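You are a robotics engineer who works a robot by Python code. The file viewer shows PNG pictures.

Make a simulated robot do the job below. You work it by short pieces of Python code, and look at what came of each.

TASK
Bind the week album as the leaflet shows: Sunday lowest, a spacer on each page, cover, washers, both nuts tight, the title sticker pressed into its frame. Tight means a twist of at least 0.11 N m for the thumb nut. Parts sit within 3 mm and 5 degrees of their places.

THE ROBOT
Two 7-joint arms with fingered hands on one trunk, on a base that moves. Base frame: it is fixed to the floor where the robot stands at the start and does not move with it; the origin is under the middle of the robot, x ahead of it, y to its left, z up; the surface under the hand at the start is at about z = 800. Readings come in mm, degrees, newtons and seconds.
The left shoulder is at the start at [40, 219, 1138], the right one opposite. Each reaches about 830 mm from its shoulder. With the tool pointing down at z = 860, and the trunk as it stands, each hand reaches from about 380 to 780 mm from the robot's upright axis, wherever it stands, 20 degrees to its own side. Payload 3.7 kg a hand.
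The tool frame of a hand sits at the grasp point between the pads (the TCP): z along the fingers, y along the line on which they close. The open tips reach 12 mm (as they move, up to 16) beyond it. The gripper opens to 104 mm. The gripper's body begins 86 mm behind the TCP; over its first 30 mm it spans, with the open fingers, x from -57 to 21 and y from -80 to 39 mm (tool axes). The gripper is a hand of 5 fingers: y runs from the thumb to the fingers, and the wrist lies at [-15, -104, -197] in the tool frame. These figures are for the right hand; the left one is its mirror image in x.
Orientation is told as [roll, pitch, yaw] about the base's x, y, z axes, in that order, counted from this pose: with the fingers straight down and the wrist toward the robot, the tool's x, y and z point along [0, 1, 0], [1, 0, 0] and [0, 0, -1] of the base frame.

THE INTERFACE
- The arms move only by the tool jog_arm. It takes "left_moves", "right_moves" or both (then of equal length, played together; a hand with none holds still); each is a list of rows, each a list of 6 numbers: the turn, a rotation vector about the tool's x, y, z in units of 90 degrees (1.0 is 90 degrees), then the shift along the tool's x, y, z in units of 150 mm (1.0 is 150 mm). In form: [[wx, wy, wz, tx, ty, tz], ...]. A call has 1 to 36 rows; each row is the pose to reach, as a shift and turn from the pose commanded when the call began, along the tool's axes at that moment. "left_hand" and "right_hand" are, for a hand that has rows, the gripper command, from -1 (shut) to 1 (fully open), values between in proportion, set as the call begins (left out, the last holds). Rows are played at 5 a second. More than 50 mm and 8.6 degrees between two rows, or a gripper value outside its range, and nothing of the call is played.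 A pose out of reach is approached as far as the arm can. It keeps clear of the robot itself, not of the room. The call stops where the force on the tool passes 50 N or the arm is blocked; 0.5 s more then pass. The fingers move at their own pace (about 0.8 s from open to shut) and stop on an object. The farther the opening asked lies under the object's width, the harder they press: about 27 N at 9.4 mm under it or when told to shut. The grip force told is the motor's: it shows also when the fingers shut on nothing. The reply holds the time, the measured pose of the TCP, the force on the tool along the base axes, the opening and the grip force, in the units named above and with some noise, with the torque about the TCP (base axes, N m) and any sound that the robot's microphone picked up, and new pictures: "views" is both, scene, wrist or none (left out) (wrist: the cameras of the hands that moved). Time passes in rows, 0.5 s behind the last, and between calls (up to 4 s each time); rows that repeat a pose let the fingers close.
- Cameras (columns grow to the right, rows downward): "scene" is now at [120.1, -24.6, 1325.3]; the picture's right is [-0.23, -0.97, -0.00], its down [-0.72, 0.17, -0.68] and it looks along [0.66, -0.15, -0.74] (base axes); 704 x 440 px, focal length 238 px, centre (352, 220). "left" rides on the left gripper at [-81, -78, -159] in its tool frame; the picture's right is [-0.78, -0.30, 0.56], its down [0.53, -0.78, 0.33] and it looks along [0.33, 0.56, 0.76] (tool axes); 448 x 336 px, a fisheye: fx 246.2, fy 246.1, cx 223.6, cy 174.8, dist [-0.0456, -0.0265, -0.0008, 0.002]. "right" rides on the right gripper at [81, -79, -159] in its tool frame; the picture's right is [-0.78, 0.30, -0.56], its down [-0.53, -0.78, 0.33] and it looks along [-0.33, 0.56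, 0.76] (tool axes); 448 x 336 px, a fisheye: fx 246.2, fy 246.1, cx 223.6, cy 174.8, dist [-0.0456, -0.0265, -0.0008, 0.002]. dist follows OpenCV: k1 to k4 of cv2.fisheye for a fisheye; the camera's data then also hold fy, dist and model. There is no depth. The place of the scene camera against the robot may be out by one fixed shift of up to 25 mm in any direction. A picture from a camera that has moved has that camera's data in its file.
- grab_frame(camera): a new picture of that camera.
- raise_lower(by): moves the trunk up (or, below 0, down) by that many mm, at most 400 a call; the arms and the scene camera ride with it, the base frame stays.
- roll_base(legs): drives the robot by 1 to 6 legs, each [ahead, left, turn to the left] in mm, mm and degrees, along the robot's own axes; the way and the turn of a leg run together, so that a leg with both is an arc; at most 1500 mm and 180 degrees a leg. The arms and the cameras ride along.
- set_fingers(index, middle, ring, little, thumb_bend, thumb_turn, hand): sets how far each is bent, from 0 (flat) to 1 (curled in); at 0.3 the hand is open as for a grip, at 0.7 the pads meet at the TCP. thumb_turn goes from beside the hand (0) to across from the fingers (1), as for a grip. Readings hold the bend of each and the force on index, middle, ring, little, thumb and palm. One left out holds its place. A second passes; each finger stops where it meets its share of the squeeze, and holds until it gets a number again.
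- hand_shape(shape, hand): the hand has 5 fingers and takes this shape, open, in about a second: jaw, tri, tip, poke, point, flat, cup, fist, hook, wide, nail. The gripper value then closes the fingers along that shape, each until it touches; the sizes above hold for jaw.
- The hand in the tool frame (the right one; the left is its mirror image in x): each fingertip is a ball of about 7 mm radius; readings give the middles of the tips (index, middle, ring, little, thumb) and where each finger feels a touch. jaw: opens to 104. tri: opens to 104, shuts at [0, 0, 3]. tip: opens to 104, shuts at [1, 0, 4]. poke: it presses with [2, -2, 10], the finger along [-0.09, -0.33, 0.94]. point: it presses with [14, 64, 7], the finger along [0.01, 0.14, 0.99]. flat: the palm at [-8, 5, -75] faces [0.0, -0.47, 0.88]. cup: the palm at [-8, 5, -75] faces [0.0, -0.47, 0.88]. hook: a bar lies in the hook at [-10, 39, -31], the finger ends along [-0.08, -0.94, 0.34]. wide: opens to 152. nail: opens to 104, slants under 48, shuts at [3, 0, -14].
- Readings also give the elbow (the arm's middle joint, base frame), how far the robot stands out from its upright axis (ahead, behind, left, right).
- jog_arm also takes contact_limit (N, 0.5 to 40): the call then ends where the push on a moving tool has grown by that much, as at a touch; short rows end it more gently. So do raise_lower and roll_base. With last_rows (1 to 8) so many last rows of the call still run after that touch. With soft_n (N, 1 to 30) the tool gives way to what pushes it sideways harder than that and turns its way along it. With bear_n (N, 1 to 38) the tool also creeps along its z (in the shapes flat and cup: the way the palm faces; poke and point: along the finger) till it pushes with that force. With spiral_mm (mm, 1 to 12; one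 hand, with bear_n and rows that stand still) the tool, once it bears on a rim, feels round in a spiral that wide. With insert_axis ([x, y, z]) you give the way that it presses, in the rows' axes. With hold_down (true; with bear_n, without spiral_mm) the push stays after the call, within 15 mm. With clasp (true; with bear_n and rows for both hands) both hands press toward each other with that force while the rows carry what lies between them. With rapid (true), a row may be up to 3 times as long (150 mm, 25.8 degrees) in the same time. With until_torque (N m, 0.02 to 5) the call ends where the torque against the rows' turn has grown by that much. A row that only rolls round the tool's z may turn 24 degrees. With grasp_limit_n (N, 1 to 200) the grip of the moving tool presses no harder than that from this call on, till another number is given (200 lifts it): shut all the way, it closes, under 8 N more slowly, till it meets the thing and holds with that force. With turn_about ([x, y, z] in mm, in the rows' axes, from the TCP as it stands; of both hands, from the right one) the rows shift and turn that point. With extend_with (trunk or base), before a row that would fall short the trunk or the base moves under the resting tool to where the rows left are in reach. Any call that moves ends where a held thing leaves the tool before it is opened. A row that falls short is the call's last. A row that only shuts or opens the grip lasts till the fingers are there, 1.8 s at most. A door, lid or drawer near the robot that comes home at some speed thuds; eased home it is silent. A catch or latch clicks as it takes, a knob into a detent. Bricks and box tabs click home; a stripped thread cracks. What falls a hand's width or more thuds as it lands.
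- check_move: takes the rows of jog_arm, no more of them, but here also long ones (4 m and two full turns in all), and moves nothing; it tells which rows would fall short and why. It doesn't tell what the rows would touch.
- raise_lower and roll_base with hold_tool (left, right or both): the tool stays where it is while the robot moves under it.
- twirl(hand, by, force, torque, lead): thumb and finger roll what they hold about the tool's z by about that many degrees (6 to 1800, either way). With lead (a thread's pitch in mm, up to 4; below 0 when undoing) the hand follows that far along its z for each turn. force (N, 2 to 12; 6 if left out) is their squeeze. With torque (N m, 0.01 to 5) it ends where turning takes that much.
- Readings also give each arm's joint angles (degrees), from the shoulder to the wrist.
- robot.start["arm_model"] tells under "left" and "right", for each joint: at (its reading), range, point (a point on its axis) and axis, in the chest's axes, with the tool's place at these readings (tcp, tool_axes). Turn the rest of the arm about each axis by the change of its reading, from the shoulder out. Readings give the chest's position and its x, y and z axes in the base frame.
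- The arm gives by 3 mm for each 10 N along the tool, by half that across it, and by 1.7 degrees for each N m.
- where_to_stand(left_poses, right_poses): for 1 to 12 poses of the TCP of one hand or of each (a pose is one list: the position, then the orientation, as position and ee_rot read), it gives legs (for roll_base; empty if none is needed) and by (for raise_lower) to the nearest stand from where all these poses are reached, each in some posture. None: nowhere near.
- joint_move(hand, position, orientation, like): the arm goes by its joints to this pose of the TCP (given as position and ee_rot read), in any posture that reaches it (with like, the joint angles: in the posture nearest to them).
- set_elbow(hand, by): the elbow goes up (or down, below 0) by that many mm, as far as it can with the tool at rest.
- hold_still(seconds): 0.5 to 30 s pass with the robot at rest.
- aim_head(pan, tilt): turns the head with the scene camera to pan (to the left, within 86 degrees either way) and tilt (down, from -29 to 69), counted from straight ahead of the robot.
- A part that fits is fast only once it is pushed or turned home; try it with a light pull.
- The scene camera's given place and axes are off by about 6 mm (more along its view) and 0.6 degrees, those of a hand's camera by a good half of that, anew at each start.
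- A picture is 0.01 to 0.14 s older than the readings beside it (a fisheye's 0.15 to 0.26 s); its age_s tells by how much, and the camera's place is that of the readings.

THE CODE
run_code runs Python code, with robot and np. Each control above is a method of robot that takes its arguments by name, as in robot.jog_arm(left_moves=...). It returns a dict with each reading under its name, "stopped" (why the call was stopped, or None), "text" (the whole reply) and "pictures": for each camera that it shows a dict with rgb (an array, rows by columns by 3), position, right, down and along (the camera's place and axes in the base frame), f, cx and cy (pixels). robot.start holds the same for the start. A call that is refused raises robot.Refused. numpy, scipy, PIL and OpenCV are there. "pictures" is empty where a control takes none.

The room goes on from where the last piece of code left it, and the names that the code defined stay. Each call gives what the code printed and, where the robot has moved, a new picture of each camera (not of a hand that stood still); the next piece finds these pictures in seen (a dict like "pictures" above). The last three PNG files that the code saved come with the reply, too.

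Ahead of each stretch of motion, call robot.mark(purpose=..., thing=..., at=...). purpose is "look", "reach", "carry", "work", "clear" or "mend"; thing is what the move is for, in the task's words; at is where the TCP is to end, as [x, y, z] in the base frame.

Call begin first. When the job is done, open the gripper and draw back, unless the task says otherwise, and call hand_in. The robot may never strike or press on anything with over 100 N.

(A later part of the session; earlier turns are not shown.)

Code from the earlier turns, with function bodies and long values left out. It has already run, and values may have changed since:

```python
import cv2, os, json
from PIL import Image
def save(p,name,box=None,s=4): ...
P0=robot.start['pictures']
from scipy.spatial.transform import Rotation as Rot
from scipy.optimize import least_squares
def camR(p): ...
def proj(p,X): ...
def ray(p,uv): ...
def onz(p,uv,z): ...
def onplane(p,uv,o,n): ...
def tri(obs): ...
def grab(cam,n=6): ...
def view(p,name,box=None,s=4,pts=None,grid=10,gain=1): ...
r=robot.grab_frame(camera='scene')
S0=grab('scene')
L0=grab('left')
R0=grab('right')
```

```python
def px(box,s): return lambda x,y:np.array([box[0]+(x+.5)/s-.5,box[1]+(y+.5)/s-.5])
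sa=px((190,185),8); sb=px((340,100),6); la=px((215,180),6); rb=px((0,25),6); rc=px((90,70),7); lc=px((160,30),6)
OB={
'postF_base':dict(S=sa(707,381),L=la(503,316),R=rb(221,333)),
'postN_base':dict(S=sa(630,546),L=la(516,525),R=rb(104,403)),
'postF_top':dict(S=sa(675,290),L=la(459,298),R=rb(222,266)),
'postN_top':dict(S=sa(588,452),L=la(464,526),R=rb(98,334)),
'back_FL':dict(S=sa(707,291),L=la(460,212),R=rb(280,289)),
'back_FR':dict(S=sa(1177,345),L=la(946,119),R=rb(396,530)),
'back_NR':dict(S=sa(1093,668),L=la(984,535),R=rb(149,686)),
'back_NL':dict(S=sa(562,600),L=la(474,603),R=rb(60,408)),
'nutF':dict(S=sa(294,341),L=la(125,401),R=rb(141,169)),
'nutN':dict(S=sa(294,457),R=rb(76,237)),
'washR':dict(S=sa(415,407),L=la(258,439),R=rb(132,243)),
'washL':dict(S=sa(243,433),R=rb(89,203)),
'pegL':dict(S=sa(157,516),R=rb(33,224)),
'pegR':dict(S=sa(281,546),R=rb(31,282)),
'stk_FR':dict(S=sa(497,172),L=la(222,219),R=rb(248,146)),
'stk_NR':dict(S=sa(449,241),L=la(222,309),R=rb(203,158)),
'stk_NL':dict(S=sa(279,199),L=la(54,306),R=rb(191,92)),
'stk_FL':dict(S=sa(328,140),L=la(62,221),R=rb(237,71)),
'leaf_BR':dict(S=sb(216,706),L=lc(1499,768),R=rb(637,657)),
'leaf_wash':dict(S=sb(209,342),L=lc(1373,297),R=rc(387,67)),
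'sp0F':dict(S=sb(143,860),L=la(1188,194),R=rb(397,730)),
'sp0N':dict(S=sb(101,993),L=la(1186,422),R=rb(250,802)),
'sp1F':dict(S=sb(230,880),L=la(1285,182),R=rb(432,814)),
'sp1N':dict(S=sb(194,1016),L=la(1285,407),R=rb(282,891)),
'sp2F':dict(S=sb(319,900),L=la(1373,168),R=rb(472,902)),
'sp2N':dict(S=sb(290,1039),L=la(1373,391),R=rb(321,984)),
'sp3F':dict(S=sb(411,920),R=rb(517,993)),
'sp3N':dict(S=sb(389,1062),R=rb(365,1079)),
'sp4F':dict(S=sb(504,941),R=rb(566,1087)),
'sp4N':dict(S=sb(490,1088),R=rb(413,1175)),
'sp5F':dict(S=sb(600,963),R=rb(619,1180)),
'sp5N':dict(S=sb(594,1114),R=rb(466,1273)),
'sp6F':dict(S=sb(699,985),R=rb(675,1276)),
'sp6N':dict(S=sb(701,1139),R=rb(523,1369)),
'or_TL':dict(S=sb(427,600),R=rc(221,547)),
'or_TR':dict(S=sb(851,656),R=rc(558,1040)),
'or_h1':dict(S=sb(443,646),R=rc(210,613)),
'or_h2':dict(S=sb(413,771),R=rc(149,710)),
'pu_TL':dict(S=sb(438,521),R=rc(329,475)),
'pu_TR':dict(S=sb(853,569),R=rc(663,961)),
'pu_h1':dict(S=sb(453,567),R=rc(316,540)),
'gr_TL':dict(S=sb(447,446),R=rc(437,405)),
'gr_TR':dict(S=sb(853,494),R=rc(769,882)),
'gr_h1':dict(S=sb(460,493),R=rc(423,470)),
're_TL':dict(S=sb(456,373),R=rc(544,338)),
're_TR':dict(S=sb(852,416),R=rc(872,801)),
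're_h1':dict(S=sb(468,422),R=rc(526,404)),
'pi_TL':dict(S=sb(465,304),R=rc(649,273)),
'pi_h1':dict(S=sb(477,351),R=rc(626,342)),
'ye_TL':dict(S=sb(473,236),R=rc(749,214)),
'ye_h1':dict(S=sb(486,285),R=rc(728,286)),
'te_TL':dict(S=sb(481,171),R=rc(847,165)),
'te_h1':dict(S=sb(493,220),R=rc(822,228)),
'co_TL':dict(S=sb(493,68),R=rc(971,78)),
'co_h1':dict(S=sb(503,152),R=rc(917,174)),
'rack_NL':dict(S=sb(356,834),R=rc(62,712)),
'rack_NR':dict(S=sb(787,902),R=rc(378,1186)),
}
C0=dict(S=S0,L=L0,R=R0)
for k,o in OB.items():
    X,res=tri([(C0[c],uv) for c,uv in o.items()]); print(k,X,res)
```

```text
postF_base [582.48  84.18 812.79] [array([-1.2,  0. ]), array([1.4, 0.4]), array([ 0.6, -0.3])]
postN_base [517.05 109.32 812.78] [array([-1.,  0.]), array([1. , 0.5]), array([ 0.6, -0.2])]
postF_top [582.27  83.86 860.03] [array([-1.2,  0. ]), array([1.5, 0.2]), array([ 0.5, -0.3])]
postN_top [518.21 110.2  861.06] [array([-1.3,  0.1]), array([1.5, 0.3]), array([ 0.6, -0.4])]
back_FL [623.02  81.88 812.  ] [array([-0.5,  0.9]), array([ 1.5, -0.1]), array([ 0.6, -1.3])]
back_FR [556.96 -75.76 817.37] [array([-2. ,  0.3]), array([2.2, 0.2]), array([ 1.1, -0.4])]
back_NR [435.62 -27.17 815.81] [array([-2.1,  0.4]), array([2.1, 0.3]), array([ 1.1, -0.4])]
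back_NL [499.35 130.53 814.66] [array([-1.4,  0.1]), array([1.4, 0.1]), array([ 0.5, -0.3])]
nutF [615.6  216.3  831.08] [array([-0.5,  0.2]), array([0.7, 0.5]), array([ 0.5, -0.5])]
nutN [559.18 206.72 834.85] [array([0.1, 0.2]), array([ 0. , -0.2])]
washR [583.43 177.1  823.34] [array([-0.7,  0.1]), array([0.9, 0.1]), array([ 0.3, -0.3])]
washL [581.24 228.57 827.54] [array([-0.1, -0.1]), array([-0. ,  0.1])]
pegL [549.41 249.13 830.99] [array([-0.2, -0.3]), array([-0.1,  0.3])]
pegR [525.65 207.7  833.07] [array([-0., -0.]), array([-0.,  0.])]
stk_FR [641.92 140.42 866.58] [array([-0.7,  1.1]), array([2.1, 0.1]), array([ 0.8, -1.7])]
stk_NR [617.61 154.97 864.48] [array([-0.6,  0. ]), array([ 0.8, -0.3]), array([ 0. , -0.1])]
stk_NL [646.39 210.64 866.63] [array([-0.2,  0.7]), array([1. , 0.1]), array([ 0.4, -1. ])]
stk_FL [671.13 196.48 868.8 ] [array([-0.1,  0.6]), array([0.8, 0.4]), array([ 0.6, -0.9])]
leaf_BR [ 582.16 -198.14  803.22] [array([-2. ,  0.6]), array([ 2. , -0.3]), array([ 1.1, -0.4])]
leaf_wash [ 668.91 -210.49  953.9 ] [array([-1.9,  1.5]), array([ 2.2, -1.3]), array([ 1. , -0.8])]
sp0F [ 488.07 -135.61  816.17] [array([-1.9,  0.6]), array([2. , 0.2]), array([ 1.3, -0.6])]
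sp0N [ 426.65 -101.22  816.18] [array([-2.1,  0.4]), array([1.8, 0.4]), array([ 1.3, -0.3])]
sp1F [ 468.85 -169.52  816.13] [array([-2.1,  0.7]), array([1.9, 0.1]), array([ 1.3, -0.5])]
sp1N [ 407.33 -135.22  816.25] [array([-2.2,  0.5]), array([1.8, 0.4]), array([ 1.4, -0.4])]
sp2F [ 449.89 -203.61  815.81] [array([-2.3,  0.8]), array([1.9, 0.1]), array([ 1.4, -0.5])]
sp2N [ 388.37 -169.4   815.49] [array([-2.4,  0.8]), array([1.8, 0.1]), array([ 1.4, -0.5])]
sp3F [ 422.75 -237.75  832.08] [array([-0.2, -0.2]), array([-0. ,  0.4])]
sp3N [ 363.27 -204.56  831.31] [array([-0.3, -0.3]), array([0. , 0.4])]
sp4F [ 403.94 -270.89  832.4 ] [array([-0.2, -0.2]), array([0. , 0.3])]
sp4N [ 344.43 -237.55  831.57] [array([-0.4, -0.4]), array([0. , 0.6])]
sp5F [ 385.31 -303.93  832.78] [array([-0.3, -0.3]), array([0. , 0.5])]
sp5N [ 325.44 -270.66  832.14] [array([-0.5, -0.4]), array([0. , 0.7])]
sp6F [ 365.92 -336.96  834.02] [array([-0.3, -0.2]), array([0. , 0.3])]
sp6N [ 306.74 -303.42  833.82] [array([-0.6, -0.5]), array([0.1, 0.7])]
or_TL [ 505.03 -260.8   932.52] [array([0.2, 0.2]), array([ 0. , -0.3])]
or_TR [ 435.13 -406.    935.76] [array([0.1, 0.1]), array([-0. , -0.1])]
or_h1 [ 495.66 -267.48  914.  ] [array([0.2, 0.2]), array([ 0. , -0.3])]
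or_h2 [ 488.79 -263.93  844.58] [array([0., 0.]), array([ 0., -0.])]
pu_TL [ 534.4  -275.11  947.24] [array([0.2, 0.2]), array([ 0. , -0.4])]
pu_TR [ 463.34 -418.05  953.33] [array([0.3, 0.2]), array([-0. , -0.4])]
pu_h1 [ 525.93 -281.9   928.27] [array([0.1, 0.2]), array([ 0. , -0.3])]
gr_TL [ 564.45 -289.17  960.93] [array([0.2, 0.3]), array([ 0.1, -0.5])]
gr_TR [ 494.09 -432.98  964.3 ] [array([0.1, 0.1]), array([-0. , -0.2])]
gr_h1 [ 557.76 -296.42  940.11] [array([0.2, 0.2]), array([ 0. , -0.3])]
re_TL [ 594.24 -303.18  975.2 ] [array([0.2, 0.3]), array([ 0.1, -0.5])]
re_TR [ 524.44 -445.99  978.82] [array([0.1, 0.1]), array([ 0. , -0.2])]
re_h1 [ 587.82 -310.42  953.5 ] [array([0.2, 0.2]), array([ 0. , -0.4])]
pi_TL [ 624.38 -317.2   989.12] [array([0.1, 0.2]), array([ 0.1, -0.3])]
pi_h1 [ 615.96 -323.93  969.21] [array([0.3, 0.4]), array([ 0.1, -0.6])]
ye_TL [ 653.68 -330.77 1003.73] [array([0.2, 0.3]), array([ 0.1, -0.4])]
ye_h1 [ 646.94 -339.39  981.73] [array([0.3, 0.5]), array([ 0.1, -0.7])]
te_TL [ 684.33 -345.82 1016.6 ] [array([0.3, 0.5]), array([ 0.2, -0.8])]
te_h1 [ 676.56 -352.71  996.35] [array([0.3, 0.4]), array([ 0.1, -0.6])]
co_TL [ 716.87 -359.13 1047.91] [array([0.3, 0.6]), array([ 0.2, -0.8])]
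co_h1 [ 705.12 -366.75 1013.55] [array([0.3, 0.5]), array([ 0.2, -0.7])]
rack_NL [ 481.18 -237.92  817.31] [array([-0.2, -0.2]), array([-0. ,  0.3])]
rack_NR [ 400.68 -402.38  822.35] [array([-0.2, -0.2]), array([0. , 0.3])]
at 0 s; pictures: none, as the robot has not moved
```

```python
def adj(p,d):
    q=dict(p); R=Rot.from_rotvec(np.radians(d[3:6])).as_matrix()@camR(p)
    q['position']=p['position']+d[:3]; q['right'],q['down'],q['along']=R.T; return q
names=list(OB)
X0=np.array([tri([(C0[c],uv) for c,uv in OB[k].items()])[0] for k in names])
def res(v):
    cams={c:adj(C0[c],v[6*i:6*i+6]) for i,c in enumerate('SLR')}
    X=v[18:].reshape(-1,3); r=[]
    for c in 'SLR':
        idx=[i for i,k in enumerate(names) if c in OB[k]]
        r+=list(((proj(cams[c],X[idx])-np.array([OB[names[i]][c] for i in idx]))/.35).ravel())
    r+=list(v[0:3]/12)+list(v[3:6]/.45)+list(v[6:9]/2.5)+list(v[9:12]/.3)+list(v[12:15]/2.5)+list(v[15:18]/.3)
    for pre in ['sp','back','stk']:
        z=X[[i for i,k in enumerate(names) if k.startswith(pre)],2]; r+=list((z-z.mean())/.3)
    return np.array(r)
sol=least_squares(res,np.r_[np.zeros(18),X0.ravel()],loss='soft_l1')
print(sol.x[:18].reshape(3,6))
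XB=dict(zip(names,sol.x[18:].reshape(-1,3)))
for k in names: print(k,XB[k])
S0a,L0a,R0a=[adj(C0[c],sol.x[6*i:6*i+6]) for i,c in enumerate('SLR')]
print('table',onz(S0a,[[184,273],[503,319]],800))
print('legs',onz(S0a,[[283,344],[415,369]],0))
print('base',onz(S0a,[[352,390],[300,420],[410,420]],250))
```

```text
[[-0.03 11.09 -7.7  -0.05 -0.07 -0.37]
 [-1.8   0.73  0.77  0.03  0.04 -0.18]
 [ 1.8  -1.16 -0.46 -0.05  0.    0.19]]
postF_base [585.06  89.06 804.2 ]
postN_base [518.25 114.24 805.35]
postF_top [585.   89.  851.5]
postN_top [519.47 115.51 853.76]
back_FL [624.    86.05 808.36]
back_FR [559.36 -72.62 808.42]
back_NR [435.88 -23.19 808.42]
back_NL [499.86 135.66 808.39]
nutF [618.91 222.89 822.58]
nutN [564.72 216.4  823.76]
washR [585.46 182.9  815.8 ]
washL [587.42 238.33 815.83]
pegL [555.01 258.96 819.34]
pegR [530.88 217.5  821.62]
stk_FR [645.86 147.05 859.16]
stk_NR [618.78 159.93 859.11]
stk_NL [649.88 217.51 859.15]
stk_FL [676.56 203.85 859.15]
leaf_BR [ 583.73 -196.25  796.22]
leaf_wash [ 671.2  -209.06  948.22]
sp0F [ 488.8  -133.02  809.14]
sp0N [426.81 -98.08 809.15]
sp1F [ 469.38 -167.15  809.15]
sp1N [ 407.39 -132.37  809.15]
sp2F [ 450.17 -201.45  809.14]
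sp2N [ 388.02 -166.65  809.13]
sp3F [ 430.99 -236.1   809.14]
sp3N [ 369.04 -201.5   809.14]
sp4F [ 411.57 -270.59  809.13]
sp4N [ 349.57 -235.7   809.12]
sp5F [ 392.36 -305.01  809.13]
sp5N [ 330.   -270.16  809.12]
sp6F [ 372.56 -339.75  809.13]
sp6N [ 310.88 -304.6   809.14]
or_TL [ 516.48 -260.16  912.94]
or_TR [ 445.62 -412.91  912.99]
or_h1 [ 506.79 -267.13  893.64]
or_h2 [ 499.42 -263.42  822.26]
pu_TL [ 547.11 -275.12  928.13]
pu_TR [ 475.33 -425.81  931.02]
pu_h1 [ 538.37 -282.19  908.39]
gr_TL [ 578.41 -289.81  942.34]
gr_TR [ 507.64 -441.5   942.59]
gr_h1 [ 571.52 -297.37  920.68]
re_TL [ 609.39 -304.44  957.21]
re_TR [ 539.55 -455.25  957.8 ]
re_h1 [ 602.8  -311.99  934.64]
pi_TL [ 640.75 -319.01  971.86]
pi_h1 [ 631.99 -326.12  950.96]
ye_TL [ 671.05 -333.14  987.17]
ye_h1 [ 664.06 -342.23  964.11]
te_TL [ 702.51 -348.81 1000.68]
te_h1 [ 694.68 -356.02  979.53]
co_TL [ 735.88 -362.55 1033.48]
co_h1 [ 724.03 -370.58  997.61]
rack_NL [ 491.25 -236.31  794.75]
rack_NR [ 409.15 -408.56  795.91]
table [[ 508.93  317.6   800.  ]
 [ 229.75 -371.38  800.  ]]
legs [[ 550.65  244.71    0.  ]
 [ 292.28 -363.39    0.  ]]
base [[ 251.52  -44.59  250.  ]
 [ 210.86  148.89  250.  ]
 [ 122.88 -218.72  250.  ]]
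at 0 s; pictures: none, as the robot has not moved
```

```python
RREF=np.array([[0,1,0],[1,0,0],[0,0,-1]],float).T
def e2R(e): return Rot.from_euler('xyz',e,degrees=True).as_matrix()@RREF
def R2e(R): return Rot.from_matrix(R@RREF.T).as_euler('xyz',degrees=True)
def rv(v): return Rot.from_rotvec(np.radians(v)).as_matrix()
def unit(v): v=np.asarray(v,float); return v/np.linalg.norm(v)
AM=robot.start['arm_model']
def fk(h,q,chest):
    m=AM[h]; R=np.eye(3); t=np.zeros(3); pts=[]
    for i in range(7):
        p=np.array(m['point'][i]); a=unit(m['axis'][i])
        pts.append(R@p+t)
        Ri=rv(a*(q[i]-m['at'][i])); t=R@(p-Ri@p)+t; R=R@Ri
    P=R@np.array(m['tcp'])+t; Rt=R@np.array(m['tool_axes']).T
    cp,cR=chest
    return cp+cR@P,cR@Rt,[cp+cR@p for p in pts]
def chest_of(r): return np.array(r['chest position']),np.array(r['chest axes']).T
st=robot.start
for h in ['left','right']:
    P,R,pts=fk(h,st[h+'_joint angles'],chest_of(st)); print(P,st[h+'_position'],R2e(R),pts[3],st[h+'_elbow'])
def ik(h,P,R,chest,q0,w=0.02):
    rg=np.array(AM[h]['range'])
    def f(q):
        p,r,_=fk(h,q,chest)
        return np.r_[p-P,np.degrees(Rot.from_matrix(r@R.T).as_rotvec())*3,w*(q-q0)]
    s=least_squares(f,np.clip(q0,rg[:,0]+4,rg[:,1]-4),bounds=(rg[:,0]+3,rg[:,1]-3))
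    return s.x,np.linalg.norm(s.fun[:6])
def hd(a): a=np.radians(a); return np.array([np.cos(a),np.sin(a),0]),np.array([-np.sin(a),np.cos(a),0])
UP=np.array([0,0,1.])
def Ryz(y,z):
    z=unit(z); y=np.asarray(y,float); y=unit(y-z*(y@z)); return np.array([np.cross(y,z),y,z]).T
fJ,lJ=hd(-21.5); fR,lR=hd(-25.1); fS,lS=hd(-29.4)
lean=np.radians(7); uP=UP*np.cos(lean)+fR*np.sin(lean); bP=fR*np.cos(lean)-UP*np.sin(lean)
Rg=Ryz(bP,lR)
poses={}
for k in ['or','pi','te','co']:
    poses[k]=(XB[k+'_TL']-lR*155-uP*40,Rg)
post=(XB['postF_top']+XB['postN_top'])/2
th=np.radians(12); zt=lJ*np.cos(th)-UP*np.sin(th)
poses['place']=(post-zt*143+fJ*20,Ryz(-UP,zt))
poses['sp0']=((XB['sp0F']+XB['sp0N'])/2,Ryz(lS,-UP))
poses['sp6']=((XB['sp6F']+XB['sp6N'])/2,Ryz(lS,-UP))
poses['spP']=(post-UP*35,Ryz(lJ,-UP))
for stand in [(0,0,0,0),(80,0,0,-50),(80,-30,-10,-50),(100,-30,-20,-50),(120,0,-10,-50)]:
    ch=(np.array([3.4+stand[0],stand[1],1137+stand[3]]),rv([0,0,stand[2]]))
    print(stand)
    for k,(P,R) in poses.items():
        q,e=ik('right',P,R,ch,np.array([60,40,-30,80,60,-40,0.]))
        print('  ',k,P.round(),q.round(),round(e,1),fk('right',q,ch)[2][3].round())
print(robot.where_to_stand(right_poses=[list(P)+list(R2e(R)) for P,R in poses.values()])['text'])
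```

```text
[ 540.56   71.41 1121.02] [541.6, 68.7, 1121.1] [-0.05  0.03 -0.02] [ 329.34  336.1  1206.67] [329.1, 332.8, 1205.6]
[ 362.03 -372.48 1193.92] [362.9, -376.0, 1192.5] [-0.06 -0.03  0.01] [ 147.19 -517.17 1152.19] [145.4, -518.2, 1152.3]
(0, 0, 0, 0)
   or [ 446. -398.  873.] [ -6.  25.  36.  87. 106. -63.  15.] 0.0 [  29. -362.  855.]
   pi [ 571. -457.  932.] [ 23.  39.  20.  58. 107. -63.  14.] 0.0 [ 152. -421.  921.]
   te [ 632. -487.  961.] [ 50.  41.  10.  26. 104. -68.   2.] 0.0 [ 236. -428. 1001.]
   co [ 666. -501.  994.] [ 67.  41.   7.   8.  97. -67.  -3.] 9.9 [ 267. -428. 1064.]
   place [520. -35. 882.] [ 29.  14. -19. 101.  53. -91. 145.] 0.0 [ 210. -290.  879.]
   sp0 [ 458. -116.  809.] [ 44.  44. -54. 106.  67. -62. -12.] 0.0 [ 218. -425.  974.]
   sp6 [ 342. -322.  809.] [ 31.  89. -57. 116. 108. -38. -51.] 0.0 [  61. -534. 1126.]
   spP [552. 102. 818.] [ 60.   1. -59.  61.  62. -63. -23.] 0.0 [ 321. -207.  988.]
(80, 0, 0, -50)
   or [ 446. -398.  873.] [-15.  20.  50. 104. 105. -71.  25.] 0.0 [  57. -340.  802.]
   pi [ 571. -457.  932.] [  8.  37.  37.  82. 102. -68.  29.] 0.0 [ 170. -418.  846.]
   te [ 632. -487.  961.] [ 23.  45.  23.  64. 105. -66.  25.] 0.0 [ 226. -447.  895.]
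   co [ 666. -501.  994.] [ 36.  48.  14.  54. 106. -67.  24.] 0.0 [ 260. -457.  932.]
   place [520. -35. 882.] [  24.   15.  -16.  123.   54. -102.  158.] 0.0 [ 267. -296.  817.]
   sp0 [ 458. -116.  809.] [ 43.  53. -53. 127.  66. -66.   2.] 0.0 [ 271. -460.  948.]
   sp6 [ 342. -322.  809.] [ 53. 107. -80. 132. 113. -36. -55.] 0.0 [  63. -526. 1137.]
   spP [552. 102. 818.] [ 60.  10. -64.  88.  60. -70.  -2.] 0.0 [ 400. -253.  939.]
(80, -30, -10, -50)
   or [ 446. -398.  873.] [-11.  25.  29. 106. 104. -60.  27.] 0.0 [  20. -387.  808.]
   pi [ 571. -457.  932.] [ 17.  38.  11.  82. 106. -56.  30.] 0.0 [ 137. -464.  859.]
   te [ 632. -487.  961.] [ 35.  39.   3.  64. 106. -59.  26.] 0.0 [ 206. -475.  899.]
   co [ 666. -501.  994.] [ 48.  37.  -1.  52. 103. -62.  25.] 0.0 [ 247. -475.  934.]
   place [520. -35. 882.] [  26.   -6.  -20.  113.   39. -109.  146.] 0.0 [ 244. -237.  815.]
   sp0 [ 458. -116.  809.] [ 51.  35. -61. 118.  63. -71.   1.] 0.0 [ 268. -452.  926.]
   sp6 [ 342. -322.  809.] [ 34.  87. -52. 131.  98. -47. -36.] 0.0 [  57. -567. 1068.]
   spP [552. 102. 818.] [ 62.  -8. -66.  73.  60. -68.  -9.] 0.0 [ 370. -239.  951.]
(100, -30, -20, -50)
   or [ 446. -398.  873.] [ -4.  32.  12. 103. 108. -54.  25.] 0.0 [   6. -408.  820.]
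   pi [ 571. -457.  932.] [ 28.  35.  -4.  78. 107. -55.  28.] 0.0 [ 134. -465.  867.]
   te [ 632. -487.  961.] [ 45.  30.  -7.  57. 104. -61.  24.] 0.0 [ 210. -466.  908.]
   co [ 666. -501.  994.] [ 57.  26.  -7.  44. 100. -64.  21.] 0.0 [ 252. -464.  949.]
   place [520. -35. 882.] [  29.   -8.  -30.  109.   44. -105.  148.] 0.0 [ 241. -257.  824.]
   sp0 [ 458. -116.  809.] [ 54.  25. -66. 114.  65. -71.  -3.] 0.0 [ 255. -442.  923.]
   sp6 [ 342. -322.  809.] [ 35.  70. -45. 128.  92. -62. -35.] 0.0 [  41. -551.  996.]
   spP [552. 102. 818.] [ 62. -18. -69.  67.  61. -68. -13.] 0.0 [ 353. -229.  956.]
(120, 0, -10, -50)
   or [ 446. -398.  873.] [ 123.  116. -144.  112.  161.  -29.   -6.] 31.4 [ -25. -490. 1005.]
   pi [ 571. -457.  932.] [ 12.  39.  21.  83. 107. -63.  29.] 0.0 [ 156. -433.  854.]
   te [ 632. -487.  961.] [ 30.  42.   9.  66. 108. -64.  25.] 0.0 [ 219. -456.  896.]
   co [ 666. -501.  994.] [ 43.  42.   3.  55. 106. -66.  25.] 0.0 [ 258. -461.  930.]
   place [520. -35. 882.] [  26.    9.  -25.  123.   52. -104.  157.] 0.0 [ 267. -288.  812.]
   sp0 [ 458. -116.  809.] [ 47.  43. -59. 127.  64. -70.   1.] 0.0 [ 270. -455.  931.]
   sp6 [ 342. -322.  809.] [ 42.  99. -66. 133. 109. -40. -51.] 0.0 [  54. -530. 1116.]
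   spP [552. 102. 818.] [ 61.   1. -69.  88.  59. -70.  -2.] 0.0 [ 402. -254.  939.]
legs: [[75.0, -75.0, 0.0], [0.0, 0.0, 15.0]]
by: 0.0
at 0 s; pictures: scene
```

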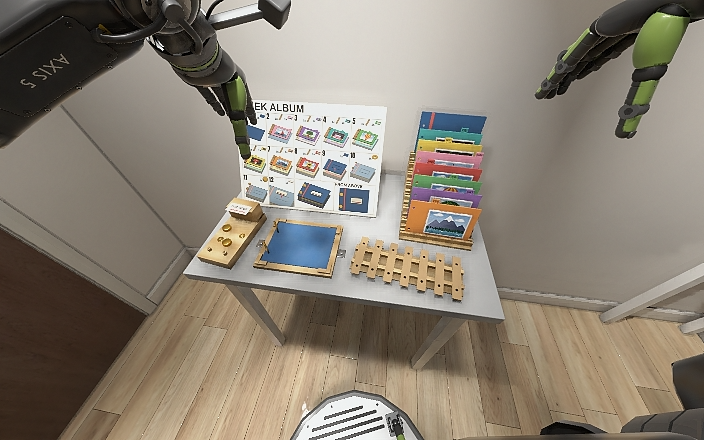

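```python
fT,lT=hd(-22.1)
W=onz(S0a,[[505,299],[600,311],[700,325]],0); print('wall',W,W@fT)
print('table f', onz(S0a,[[184,273],[503,319]],795)@fT, onz(S0a,[[184,273],[503,319]],795)@lT,'far',onz(S0a,[[390,174]],795)@fT)
print('cover f',XB['co_TL']@fT,poses['co'][0]@fT)
def ik_el(h,P,R,chest,q0,ez):
    rg=np.array(AM[h]['range'])
    def f(q):
        p,r,pts=fk(h,q,chest)
        return np.r_[p-P,np.degrees(Rot.from_matrix(r@R.T).as_rotvec())*3,.002*(q-q0),.05*(pts[3][2]-ez)]
    s=least_squares(f,np.clip(q0,rg[:,0]+4,rg[:,1]-4),bounds=(rg[:,0]+3,rg[:,1]-3))
    return s.x,np.linalg.norm(s.fun[:6])
for stand in [(60,0,0,0),(70,-20,-8,0)]:
    ch=(np.array([3.4+stand[0],stand[1],1137+stand[3]]),rv([0,0,stand[2]]))
    print(stand)
    for k,(P,R) in poses.items():
        q,e=ik('right',P,R,ch,np.array([60,40,-30,80,60,-40,0.]))
        for ez in [900,1000,1100]:
            q2,e=ik_el('right',P,R,ch,q,ez)
            print('  ',k,q2.round(),round(e,1),fk('right',q2,ch)[2][3].round())
```

```text
wall [[  495.49 -1009.51     0.  ]
 [  311.8  -1477.75     0.  ]
 [  126.39 -1928.43    -0.  ]] [838.88 844.85 842.63]
table f [354.33 354.87] [ 490.11 -260.46] far [839.22]
cover f 818.2113102130787 805.2311439672012
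(60, 0, 0, 0)
   or [-26.  34.  32.  94. 128. -51.   5.] 0.0 [   5. -405.  900.]
   or [-37.  50.  21.  94. 161. -40. -17.] 0.1 [  -1. -467.  970.]
   or [-37.  51.  21.  94. 161. -40. -17.] 0.6 [  -1. -467.  971.]
   pi [  8.  38.  29.  72. 109. -63.  18.] 0.0 [ 154. -422.  900.]
   pi [ -1.  63.  -3.  72. 161. -43.  -6.] 0.0 [ 120. -500.  994.]
   pi [ -1.  63.  -3.  72. 161. -43.  -6.] 0.4 [ 120. -501.  995.]
   te [ 34.  33.  38.  53.  84. -78.  16.] 0.1 [ 261. -401.  933.]
   te [ 27.  60. -18.  53. 150. -52.   1.] 0.0 [ 195. -488. 1000.]
   te [ 30.  63. -28.  53. 161. -50.  -3.] 0.3 [ 194. -496. 1016.]
   co [ 45.  37.  31.  41.  84. -76.  14.] 0.5 [ 287. -419.  977.]
   co [ 41.  51.  -6.  40. 125. -62.   9.] 0.0 [ 249. -463. 1000.]
   co [ 49.  61. -43.  40. 161. -55.  -1.] 0.2 [ 237. -487. 1040.]
   place [ 28.  30. -32. 115.  60. -80. 160.] 0.0 [ 248. -369.  900.]
   place [ 45.  44. -57. 115.  69. -61. 169.] 0.4 [ 279. -428.  978.]
   place [ 48.  46. -61. 115.  71. -58. 169.] 2.1 [ 283. -433.  991.]
   sp0 [ 22.  36. -30. 119.  56. -78. -15.] 0.0 [ 215. -395.  900.]
   sp0 [ 46.  52. -64. 119.  63. -56.  -1.] 0.0 [ 257. -458. 1000.]
   sp0 [  80.   54. -106.  119.   66.  -36.   12.] 0.0 [ 298. -464. 1100.]
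   sp6 [ 122.  108. -144.  126.   96.  -49.  -49.] 1.0 [  37. -523. 1079.]
   sp6 [ 122.  108. -144.  126.   96.  -49.  -49.] 0.4 [  38. -524. 1080.]
   sp6 [ 112.  104. -138.  126.   99.  -44.  -50.] 0.0 [  47. -528. 1100.]
   spP [ 36. -12. -28.  80.  29. -86. -31.] 0.0 [ 299. -145.  900.]
   spP [ 63.  10. -74.  80.  65. -58.  -5.] 0.0 [ 385. -256. 1000.]
   spP [  84.   11. -105.   80.   85.  -36.    3.] 0.0 [ 414. -257. 1100.]
(70, -20, -8, 0)
   or [-19.  38.  17.  96. 128. -46.   6.] 0.0 [  -7. -432.  900.]
   or [-23.  55.   4.  96. 161. -35. -17.] 0.2 [  -8. -492.  965.]
   or [-23.  55.   4.  96. 161. -35. -17.] 0.6 [  -8. -492.  965.]
   pi [ 16.  36.  14.  74. 109. -58.  19.] 0.0 [ 140. -443.  900.]
   pi [ 19.  61. -26.  74. 161. -39.  -6.] 0.0 [ 113. -521.  992.]
   pi [ 20.  61. -26.  74. 161. -39.  -6.] 0.5 [ 113. -522.  993.]
   te [ 39.  26.  28.  54.  83. -75.  17.] 0.1 [ 249. -412.  930.]
   te [ 41.  54. -35.  54. 151. -48.   1.] 0.0 [ 186. -507. 1000.]
   te [ 44.  56. -44.  54. 161. -46.  -3.] 0.3 [ 186. -514. 1014.]
   co [ 49.  29.  23.  42.  83. -73.  15.] 0.4 [ 276. -430.  974.]
   co [ 49.  44. -19.  42. 127. -57.  10.] 0.0 [ 237. -481. 1000.]
   co [ 58.  52. -54.  42. 161. -51.  -1.] 0.2 [ 228. -504. 1038.]
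   place [ 35.  21. -42. 110.  58. -80. 160.] 0.0 [ 248. -369.  900.]
   place [ 51.  33. -64. 110.  68. -62. 169.] 0.4 [ 279. -427.  973.]
   place [ 54.  34. -67. 110.  70. -59. 169.] 2.1 [ 283. -432.  984.]
   sp0 [ 31.  28. -42. 114.  54. -78. -14.] 0.0 [ 219. -400.  900.]
   sp0 [ 55.  41. -74. 114.  63. -56.   1.] 0.0 [ 263. -462. 1000.]
   sp0 [  83.   41. -107.  114.   67.  -36.   14.] 0.0 [ 302. -466. 1100.]
   sp6 [-10.  41.  12. 126.  75. -89. -46.] 0.0 [  31. -445.  900.]
   sp6 [-14.  64.   0. 126.  85. -64. -42.] 0.0 [  28. -522. 1000.]
   sp6 [ 11.  85. -37. 126.  95. -42. -42.] 0.0 [  60. -556. 1100.]
   spP [ 39. -20. -34.  70.  29. -82. -32.] 0.1 [ 294. -151.  920.]
   spP [ 63.  -3. -75.  70.  65. -58. -10.] 0.0 [ 367. -245. 1000.]
   spP [  84.   -3. -106.   70.   92.  -36.   -4.] 0.0 [ 396. -248. 1100.]
at 0 s; pictures: none, as the robot has not moved
```

```python
ST={'r':robot.start}; LOG=[]
def upd(r):
    ST['r']={**ST['r'],**r}; LOG.append({k:v for k,v in r.items() if k!='pictures'}); return r
def pose(h): r=ST['r']; return np.array(r[h+'_position'],float),e2R(r[h+'_ee_rot'])
def show(r,h,tips=False):
    print('stopped',r.get('stopped'),'| t',r.get('clock'),'|',h,r[h+'_position'],r[h+'_ee_rot'],'F',r[h+'_force'],'M',r[h+'_moment'],'gap',r[h+'_finger_gap'],'grip',r[h+'_gripper_force'],'ff',r[h+'_finger forces'])
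    print('   q',r[h+'_joint angles'],'elbow',r[h+'_elbow'],'chest',r['chest position'])
    if tips: print('   tips',r[h+'_fingertips'],'bend',r[h+'_bend'])
robot.mark(purpose='reach',thing='Sunday page',at=[571,-457,932])
r=upd(robot.roll_base(legs=[[70,-20,-8]])); print(r['text'])
r=upd(robot.hand_shape(shape='tri',hand='right')); show(r,'right',True)
```

```text
clock: 1.7
left_position: [613.9, -34.7, 1119.9]
left_ee_rot: [0.2, 0.1, -8.2]
left_force: [-0.2, 0.1, 0.7]
left_moment: [-0.05, -0.01, -0.01]
left_finger_gap: 103.5
left_gripper_force: 0.1
left_shape: jaw
left_bend: [0.3, 0.3, 0.3, 0.3, 0.3, 0.97]
left_finger forces: [0.0, 0.1, 0.0, 0.0, 0.0, 0.1]
left_fingertips: [[-5.9, 58.3, 2.3], [11.4, 59.4, 3.9], [27.3, 59.2, -0.1], [42.5, 57.0, -19.3], [0.7, -59.4, 2.1]]
left_joint angles: [102.4, 24.8, -72.9, 91.6, -112.2, 96.4, -117.8]
left_elbow: [437.1, 260.1, 1205.6]
right_position: [373.7, -448.4, 1192.9]
right_ee_rot: [0.2, 0.1, -8.1]
right_force: [0.3, -0.2, -0.7]
right_moment: [-0.02, 0.03, -0.03]
right_finger_gap: 103.6
right_gripper_force: 0.1
right_shape: jaw
right_bend: [0.3, 0.3, 0.3, 0.3, 0.3, 0.97]
right_finger forces: [0.1, 0.0, 0.0, 0.1, 0.0, 0.0]
right_fingertips: [[6.1, 58.2, 2.6], [-10.5, 58.8, 3.7], [-28.1, 59.2, 0.4], [-42.8, 56.7, -18.7], [0.4, -58.1, 2.3]]
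right_joint angles: [88.3, 72.4, -29.6, 112.3, 88.2, -115.4, 33.5]
right_elbow: [136.6, -560.7, 1150.6]
trunk travel left (down, up): [-375.0, 96.0]
robot x, y, heading: [63.9, -26.8, -8.3]
stands out: [618.0, 359.0, 404.0, 595.0]
chest position: [69.9, -26.8, 1137.7]
chest axes: [[0.9899, -0.1421, -0.0025], [0.1421, 0.9899, 0.0019], [0.0023, -0.0023, 1.0]]
head pan, tilt: [-13.1, 47.2]
stopped None | t 2.6 | right [372.9, -447.7, 1192.1] [0.2, 0.0, -8.2] F [-0.4, 0.0, -0.7] M [0.02, 0.02, -0.02] gap 102.2 grip 0.2 ff [0.1, 0.0, 0.1, 0.0, 0.0, 0.0]
   q [88.3, 72.4, -29.6, 112.2, 88.2, -115.3, 33.5] elbow [136.6, -560.7, 1150.6] chest [69.0, -26.4, 1137.9]
   tips [[8.1, 57.5, 3.1], [-9.0, 59.8, 4.2], [-25.3, -7.2, -50.5], [-36.7, -9.1, -57.0], [0.4, -58.1, 2.3]] bend [0.31, 0.3, 0.92, 0.93, 0.3, 0.97]
at 3 s; pictures: scene, right, left
```

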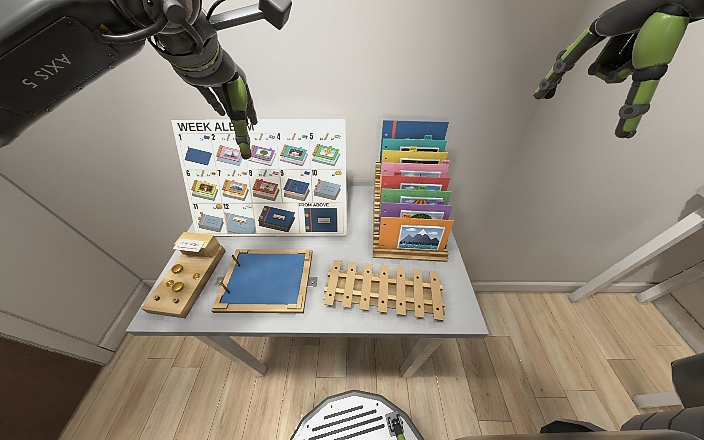

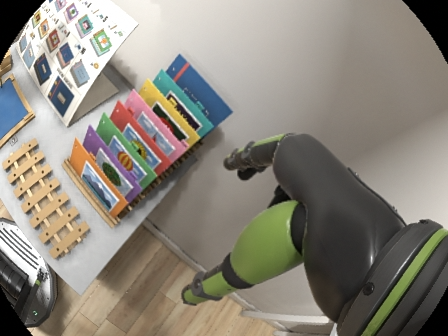

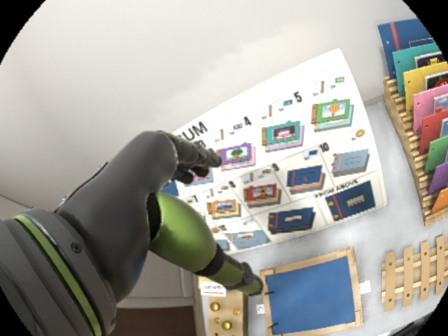

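```python
from scipy.spatial.transform import Slerp, RotationSpline
from scipy.interpolate import PchipInterpolator, CubicSpline
S1=grab('scene');L1=grab('left');R1=grab('right')
print({k:v for k,v in R1.items() if k!='rgb'})
def TB(f,l,z): return fT*f+lT*l+UP*z
def toT(X): X=np.asarray(X); return np.stack([X@fT,X@lT,X[...,2]],-1)
def ang(Ra,Rb): return np.degrees(Rot.from_matrix(Ra.T@Rb).magnitude())
def path(start,wps,vmax=42,wmax=7.6,n=None,ease=True,smooth=25):
    """poses along a corner-rounded polyline, eased at both ends"""
    Ps=[start[0]]+[np.asarray(w[0],float) for w in wps]; Rs=[start[1]]+[w[1] for w in wps]
    cost=[0]
    for i in range(1,len(Ps)): cost.append(cost[-1]+max(np.linalg.norm(Ps[i]-Ps[i-1])/vmax,ang(Rs[i-1],Rs[i])/wmax,1e-3))
    T=cost[-1]; sl=Slerp(cost,Rot.from_matrix(np.array(Rs)))
    if n is None: n=int(np.ceil(T+(1.6 if ease else 0)))
    n=max(n,1)
    v=np.ones(n)
    if ease and n>=4: v[0]=.5; v[-1]=.3; v[-2]=.7
    s=np.clip(np.cumsum(v)/v.sum()*T,0,T)
    Pl=np.array(Ps); out=[]
    for si in s:
        w=min(smooth/vmax,si,T-si)
        ss=np.linspace(si-w,si+w,9)
        out.append((np.array([np.interp(ss,cost,Pl[:,j]).mean() for j in range(3)]),sl(si).as_matrix()))
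    return out
def rows_of(start,ps):
    P0,R0_=start
    return [[float(x) for x in np.r_[np.degrees(Rot.from_matrix(R0_.T@R).as_rotvec())/90,R0_.T@(P-P0)/150]] for P,R in ps]
def gv(mm): return float(np.clip(mm/104*2-1,-1,1))
def go(h,wps,gap=None,start=None,check=False,kw={},hold=0,quiet=False,**pk):
    start=start or pose(h)
    rows=rows_of(start,path(start,wps,**pk)); rows+=[rows[-1]]*hold
    if check: print(len(rows),robot.check_move(**{h+'_moves':rows})['text']); return
    a={h+'_moves':rows}; a.update(kw)
    if gap is not None: a[h+'_hand']=gv(gap)
    r=upd(robot.jog_arm(**a))
    if not quiet: show(r,h)
    return r
Ppre=poses['pi'][0]-lR*95
RL=e2R([0,0,-60]); PL=TB(470,445,880)
wR=[(Ppre-lR*25+UP*70-fR*30,Slerp([0,1],Rot.from_matrix([pose('right')[1],Rg]))(.75).as_matrix()),(Ppre,Rg)]
wL=[(TB(480,400,1010),e2R([0,0,-45])),(PL,RL)]
print(toT(Ppre),PL)
go('right',wR,check=True); go('left',wL,check=True)
```

```text
{'position': array([ 306.6, -356.7, 1352. ]), 'right': array([ 0.18, -0.81,  0.56]), 'down': array([-0.85, -0.42, -0.33]), 'along': array([ 0.5 , -0.41, -0.76]), 'f': 246.2, 'cx': 223.6, 'cy': 174.8, 'fy': 246.1, 'dist': array([-0.05, -0.03, -0.  ,  0.  ]), 'model': 'fisheye', 'age_s': 0.187}
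[ 695.73 -303.91  932.15] [602.89 235.48 880.  ]
14 every row is in reach
right fingertips at the last pose, as now bent (base frame): [[584.0, -565.0, 934.0], [583.0, -564.0, 917.0], [499.0, -584.0, 910.0], [493.0, -589.0, 898.0], [477.0, -516.0, 941.0]]
11 left hand would fall short: row 7, 8, 9, 10, 11 (row 7: joint 7 at its end (1 is at the shoulder); short by 38.0 mm and 6.0 degrees; another posture of the arm reaches the last pose; with extend_with the robot looks for a place from which the rows are in reach)
left fingertips at the last pose, as now bent (base frame): [[625.0, 183.0, 877.0], [640.0, 191.0, 876.0], [656.0, 198.0, 880.0], [667.0, 208.0, 899.0], [572.0, 287.0, 878.0]]
at 3 s; pictures: scene
```

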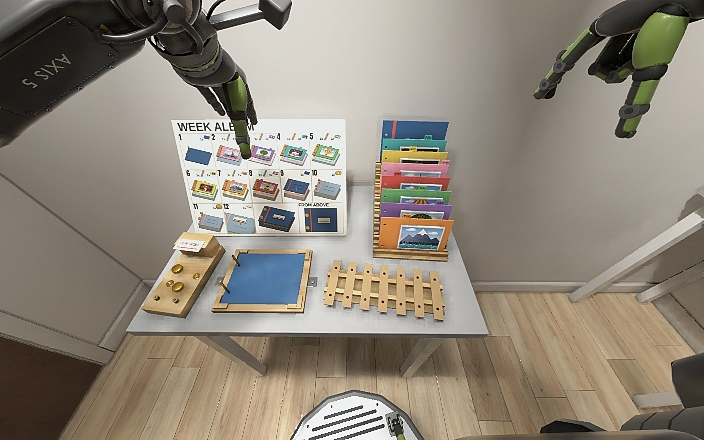

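```python
ch=chest_of(ST['r'])
qL=np.array(ST['r']['left_joint angles']); qLf=qL.copy(); qLf[4]+=180; qLf[5]*=-1; qLf[6]+=180
for nm,P,yaw in [('park',PL,-60),('park',PL,-40),('park',PL,-22),('washR',XB['washR'],-22),('post',post,-22),('post',post,-60),('post',post,-100),('stk',TB(532,415,860),-24),('stkP',TB(473,230,850),-22)]:
    for q0 in (qL,qLf):
        for ez in (1000,1100):
            q,e=ik('left',P,e2R([0,0,yaw]),ch,q0); q,e=ik_el('left',P,e2R([0,0,yaw]),ch,q,ez)
            print(nm,yaw,q.round(),round(e,1),fk('left',q,ch)[2][3].round(),end=' | ')
        print()
```

```text
park -60 [ 122.   66. -144.  110. -107.   25. -169.] 58.2 [ 304.  451. 1198.] | park -60 [ 122.   66. -144.  110. -107.   25. -169.] 58.2 [ 305.  451. 1198.] | 
park -60 [ 36.  56. -23.  92.  84. -77. -37.] 0.0 [ 296.  425. 1000.] | park -60 [ 70.  70. -75.  92. 105. -55. -39.] 0.0 [ 299.  458. 1100.] | 
park -40 [ 123.   67. -144.  106.  -95.   27. -169.] 16.2 [ 301.  453. 1199.] | park -40 [ 123.   67. -144.  106.  -95.   27. -169.] 16.2 [ 301.  453. 1199.] | 
park -40 [ 30.  59. -21. 101.  72. -71. -11.] 0.0 [ 277.  437. 1000.] | park -40 [ 67.  73. -73. 101.  86. -49.  -6.] 0.0 [ 283.  467. 1100.] | 
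park -22 [  29.   59.  -22.  108. -122.   71. -166.] 0.0 [ 272.  439. 1000.] | park -22 [  66.   74.  -73.  108. -113.   52. -155.] 0.0 [ 281.  468. 1100.] | 
park -22 [ 29.  59. -22. 108.  58. -71.  14.] 0.0 [ 272.  439. 1000.] | park -22 [ 66.  74. -73. 108.  67. -52.  25.] 0.0 [ 281.  468. 1100.] | 
washR -22 [  32.   59.  -41.  111. -132.   61. -152.] 0.0 [ 279.  435. 1000.] | washR -22 [  75.   67.  -96.  111. -130.   44. -134.] 0.0 [ 313.  449. 1100.] | 
washR -22 [ 32.  59. -41. 111.  48. -61.  28.] 0.0 [ 279.  435. 1000.] | washR -22 [ 75.  67. -96. 111.  50. -44.  46.] 0.0 [ 313.  449. 1100.] | 
post -22 [  44.   53.  -52.  121. -138.   74. -136.] 0.0 [ 320.  408. 1000.] | post -22 [  78.   59.  -94.  121. -135.   59. -120.] 0.0 [ 349.  422. 1100.] | 
post -22 [ 44.  53. -52. 121.  42. -74.  44.] 0.0 [ 320.  408. 1000.] | post -22 [ 78.  59. -94. 121.  45. -59.  60.] 0.0 [ 349.  422. 1100.] | 
post -60 [ 113.   52. -139.  112.  -98.   20. -169.] 9.5 [ 364.  400. 1206.] | post -60 [ 117.   50. -144.  112.  -96.   17. -169.] 8.9 [ 367.  391. 1220.] | 
post -60 [ 42.  54. -45. 109.  72. -65. -10.] 0.0 [ 315.  411. 1000.] | post -60 [ 77.  62. -90. 109.  83. -44.  -5.] 0.0 [ 338.  430. 1100.] | 
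post -100 [ 114.   48. -144.  117. -125.   14. -169.] 83.6 [ 377.  382. 1213.] | post -100 [ 114.   48. -144.  117. -125.   14. -169.] 83.6 [ 377.  382. 1213.] | 
post -100 [ 50.  46. -47.  91.  95. -82. -59.] 0.0 [ 353.  375. 1000.] | post -100 [ 79.  53. -91.  91. 117. -61. -65.] 0.0 [ 372.  398. 1100.] | 
stk -24 [  43.   52.  -39.   97. -125.   67. -165.] 0.0 [ 323.  405. 1000.] | stk -24 [  77.   61.  -87.   97. -114.   48. -152.] 0.0 [ 339.  430. 1100.] | 
stk -24 [ 43.  52. -40.  97.  55. -67.  15.] 0.0 [ 323.  405. 1000.] | stk -24 [ 77.  61. -87.  97.  66. -48.  28.] 0.0 [ 339.  430. 1100.] | 
stkP -22 [  52.   45.  -65.  123. -144.   80. -123.] 0.0 [ 359.  368. 1000.] | stkP -22 [  81.   48.  -99.  123. -140.   67. -106.] 0.0 [ 392.  374. 1100.] | 
stkP -22 [ 52.  45. -65. 123.  36. -80.  57.] 0.0 [ 359.  368. 1000.] | stkP -22 [ 81.  48. -99. 123.  40. -67.  74.] 0.0 [ 392.  374. 1100.] |
at 3 s; pictures: none, as the robot has not moved
```

```python
PLh=TB(465,445,930)
q1,e=ik_el('left',PLh,RL,ch,np.array([55,65,-52,92,96,-65,-38.]),1070); print(q1,e)
for s in np.linspace(0,1,13):
    P,R,pts=fk('left',qL+(q1-qL)*s,ch); print(round(s,2),toT(P).round(),'cam',toT(P+R@[-81,-78,-159]).round(),'wrist',toT(pts[5]).round(),'el',toT(pts[3]).round())
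print(toT(onplane(S0a,[[387,106]],XB['leaf_BR'],np.cross(lT,unit(XB['leaf_wash']-XB['leaf_BR'])))))
```

```text
[ 54.22  67.05 -44.87  93.7   96.98 -70.59 -33.18] 1.7320173696791854e-05
0.0 [ 578.  200. 1122.] cam [ 522.  103. 1281.] wrist [ 473.  190. 1319.] el [ 309.  406. 1207.]
0.08 [ 561.  139. 1112.] cam [ 522.  123. 1302.] wrist [ 480.  222. 1304.] el [ 302.  423. 1187.]
0.17 [ 543.   93. 1143.] cam [ 531.  165. 1323.] wrist [ 485.  254. 1287.] el [ 291.  439. 1167.]
0.25 [ 539.   78. 1203.] cam [ 548.  224. 1331.] wrist [ 487.  285. 1269.] el [ 279.  453. 1148.]
0.33 [ 555.  104. 1269.] cam [ 566.  293. 1316.] wrist [ 486.  316. 1250.] el [ 264.  467. 1131.]
0.42 [ 589.  170. 1316.] cam [ 578.  360. 1276.] wrist [ 482.  347. 1231.] el [ 247.  479. 1115.]
0.5 [ 630.  260. 1325.] cam [ 576.  413. 1217.] wrist [ 476.  376. 1212.] el [ 229.  490. 1101.]
0.58 [ 664.  356. 1289.] cam [ 556.  445. 1153.] wrist [ 467.  404. 1194.] el [ 210.  500. 1090.]
0.67 [ 676.  436. 1214.] cam [ 521.  455. 1097.] wrist [ 455.  430. 1177.] el [ 189.  508. 1080.]
0.75 [ 659.  485. 1119.] cam [ 477.  449. 1061.] wrist [ 442.  456. 1161.] el [ 168.  516. 1074.]
0.83 [ 614.  498. 1028.] cam [ 430.  437. 1050.] wrist [ 426.  479. 1148.] el [ 147.  522. 1070.]
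0.92 [546. 481. 960.] cam [ 388.  428. 1061.] wrist [ 410.  501. 1136.] el [ 125.  527. 1069.]
1.0 [465. 445. 930.] cam [ 354.  429. 1089.] wrist [ 392.  521. 1127.] el [ 104.  532. 1070.]
[[ 764.86   38.66 1062.07]]
at 3 s; pictures: none, as the robot has not moved
```

```python
robot.mark(purpose='reach',thing='washers (left hand waits over the tray and watches the posts)',at=[float(x) for x in PLh])
r=upd(robot.joint_move(hand='left',position=[float(x) for x in PLh],orientation=[0,0,-60],like=[float(x) for x in q1])); show(r,'left')
L2=grab('left')
def go2(wl,wr,gl=None,gr=None,kw={},**pk):
    sl,sr=pose('left'),pose('right')
    n=max(len(path(sl,wl,**pk)),len(path(sr,wr,**pk)))
    a=dict(left_moves=rows_of(sl,path(sl,wl,n=n,**pk)),right_moves=rows_of(sr,path(sr,wr,n=n,**pk))); a.update(kw)
    if gl is not None: a['left_hand']=gv(gl)
    if gr is not None: a['right_hand']=gv(gr)
    r=upd(robot.jog_arm(**a)); show(r,'left'); show(r,'right',True); return r
robot.mark(purpose='reach',thing='Sunday page',at=[float(x) for x in Ppre])
r=go('right',wR,gap=18); print(r['right_fingertips'],r['right_bend'])
```

```text
stopped None | t 8.6 | left [597.8, 237.2, 929.0] [0.0, 0.1, -59.7] F [0.3, 0.5, 0.1] M [0.02, 0.01, 0.02] gap 103.5 grip 0.0 ff [0.0, 0.0, 0.0, 0.1, 0.0, 0.0]
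   q [54.1, 67.3, -44.4, 94.3, 96.8, -70.8, -32.4] elbow [294.4, 454.3, 1070.3] chest [68.6, -24.5, 1136.6]
stopped None | t 13.0 | right [529.3, -544.5, 934.1] [90.0, 7.1, -24.9] F [-0.2, 0.2, 0.1] M [-0.01, 0.02, 0.01] gap 19.6 grip 0.1 ff [0.0, 0.0, 0.0, 0.0, 0.0, 0.0]
   q [19.5, 63.0, -21.1, 59.3, 160.9, -55.2, -6.3] elbow [103.0, -534.9, 1001.2] chest [68.8, -26.3, 1137.9]
[[7.9, 14.3, 4.4], [-9.2, 15.9, 3.2], [-24.9, -6.6, -54.8], [-36.5, -7.8, -62.4], [-0.5, -17.2, 3.1]] [0.64, 0.63, 0.95, 0.96, 0.62, 1.0]
at 13 s; pictures: scene, right, left
```

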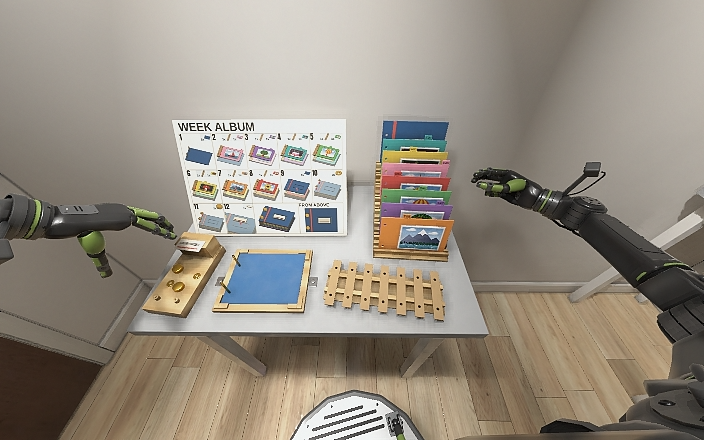

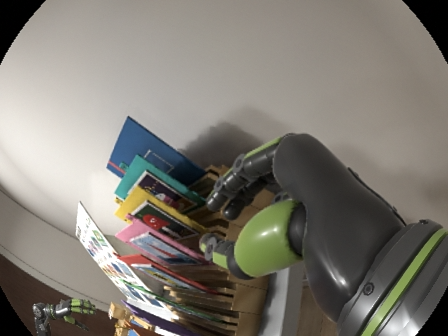

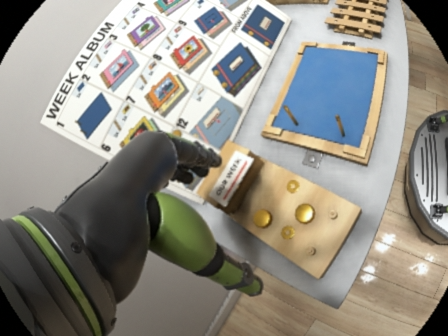

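```python
S2=grab('scene');L2=grab('left');R2=grab('right')
view(R2,'a.png',(95,110,295,336),6,gain=1.3)
view(L2,'b.png',(195,20,405,285),5)
view(S2,'c.png',(365,110,565,270),7)
```

```text
at 13 s; pictures: a.png, b.png, c.png
```

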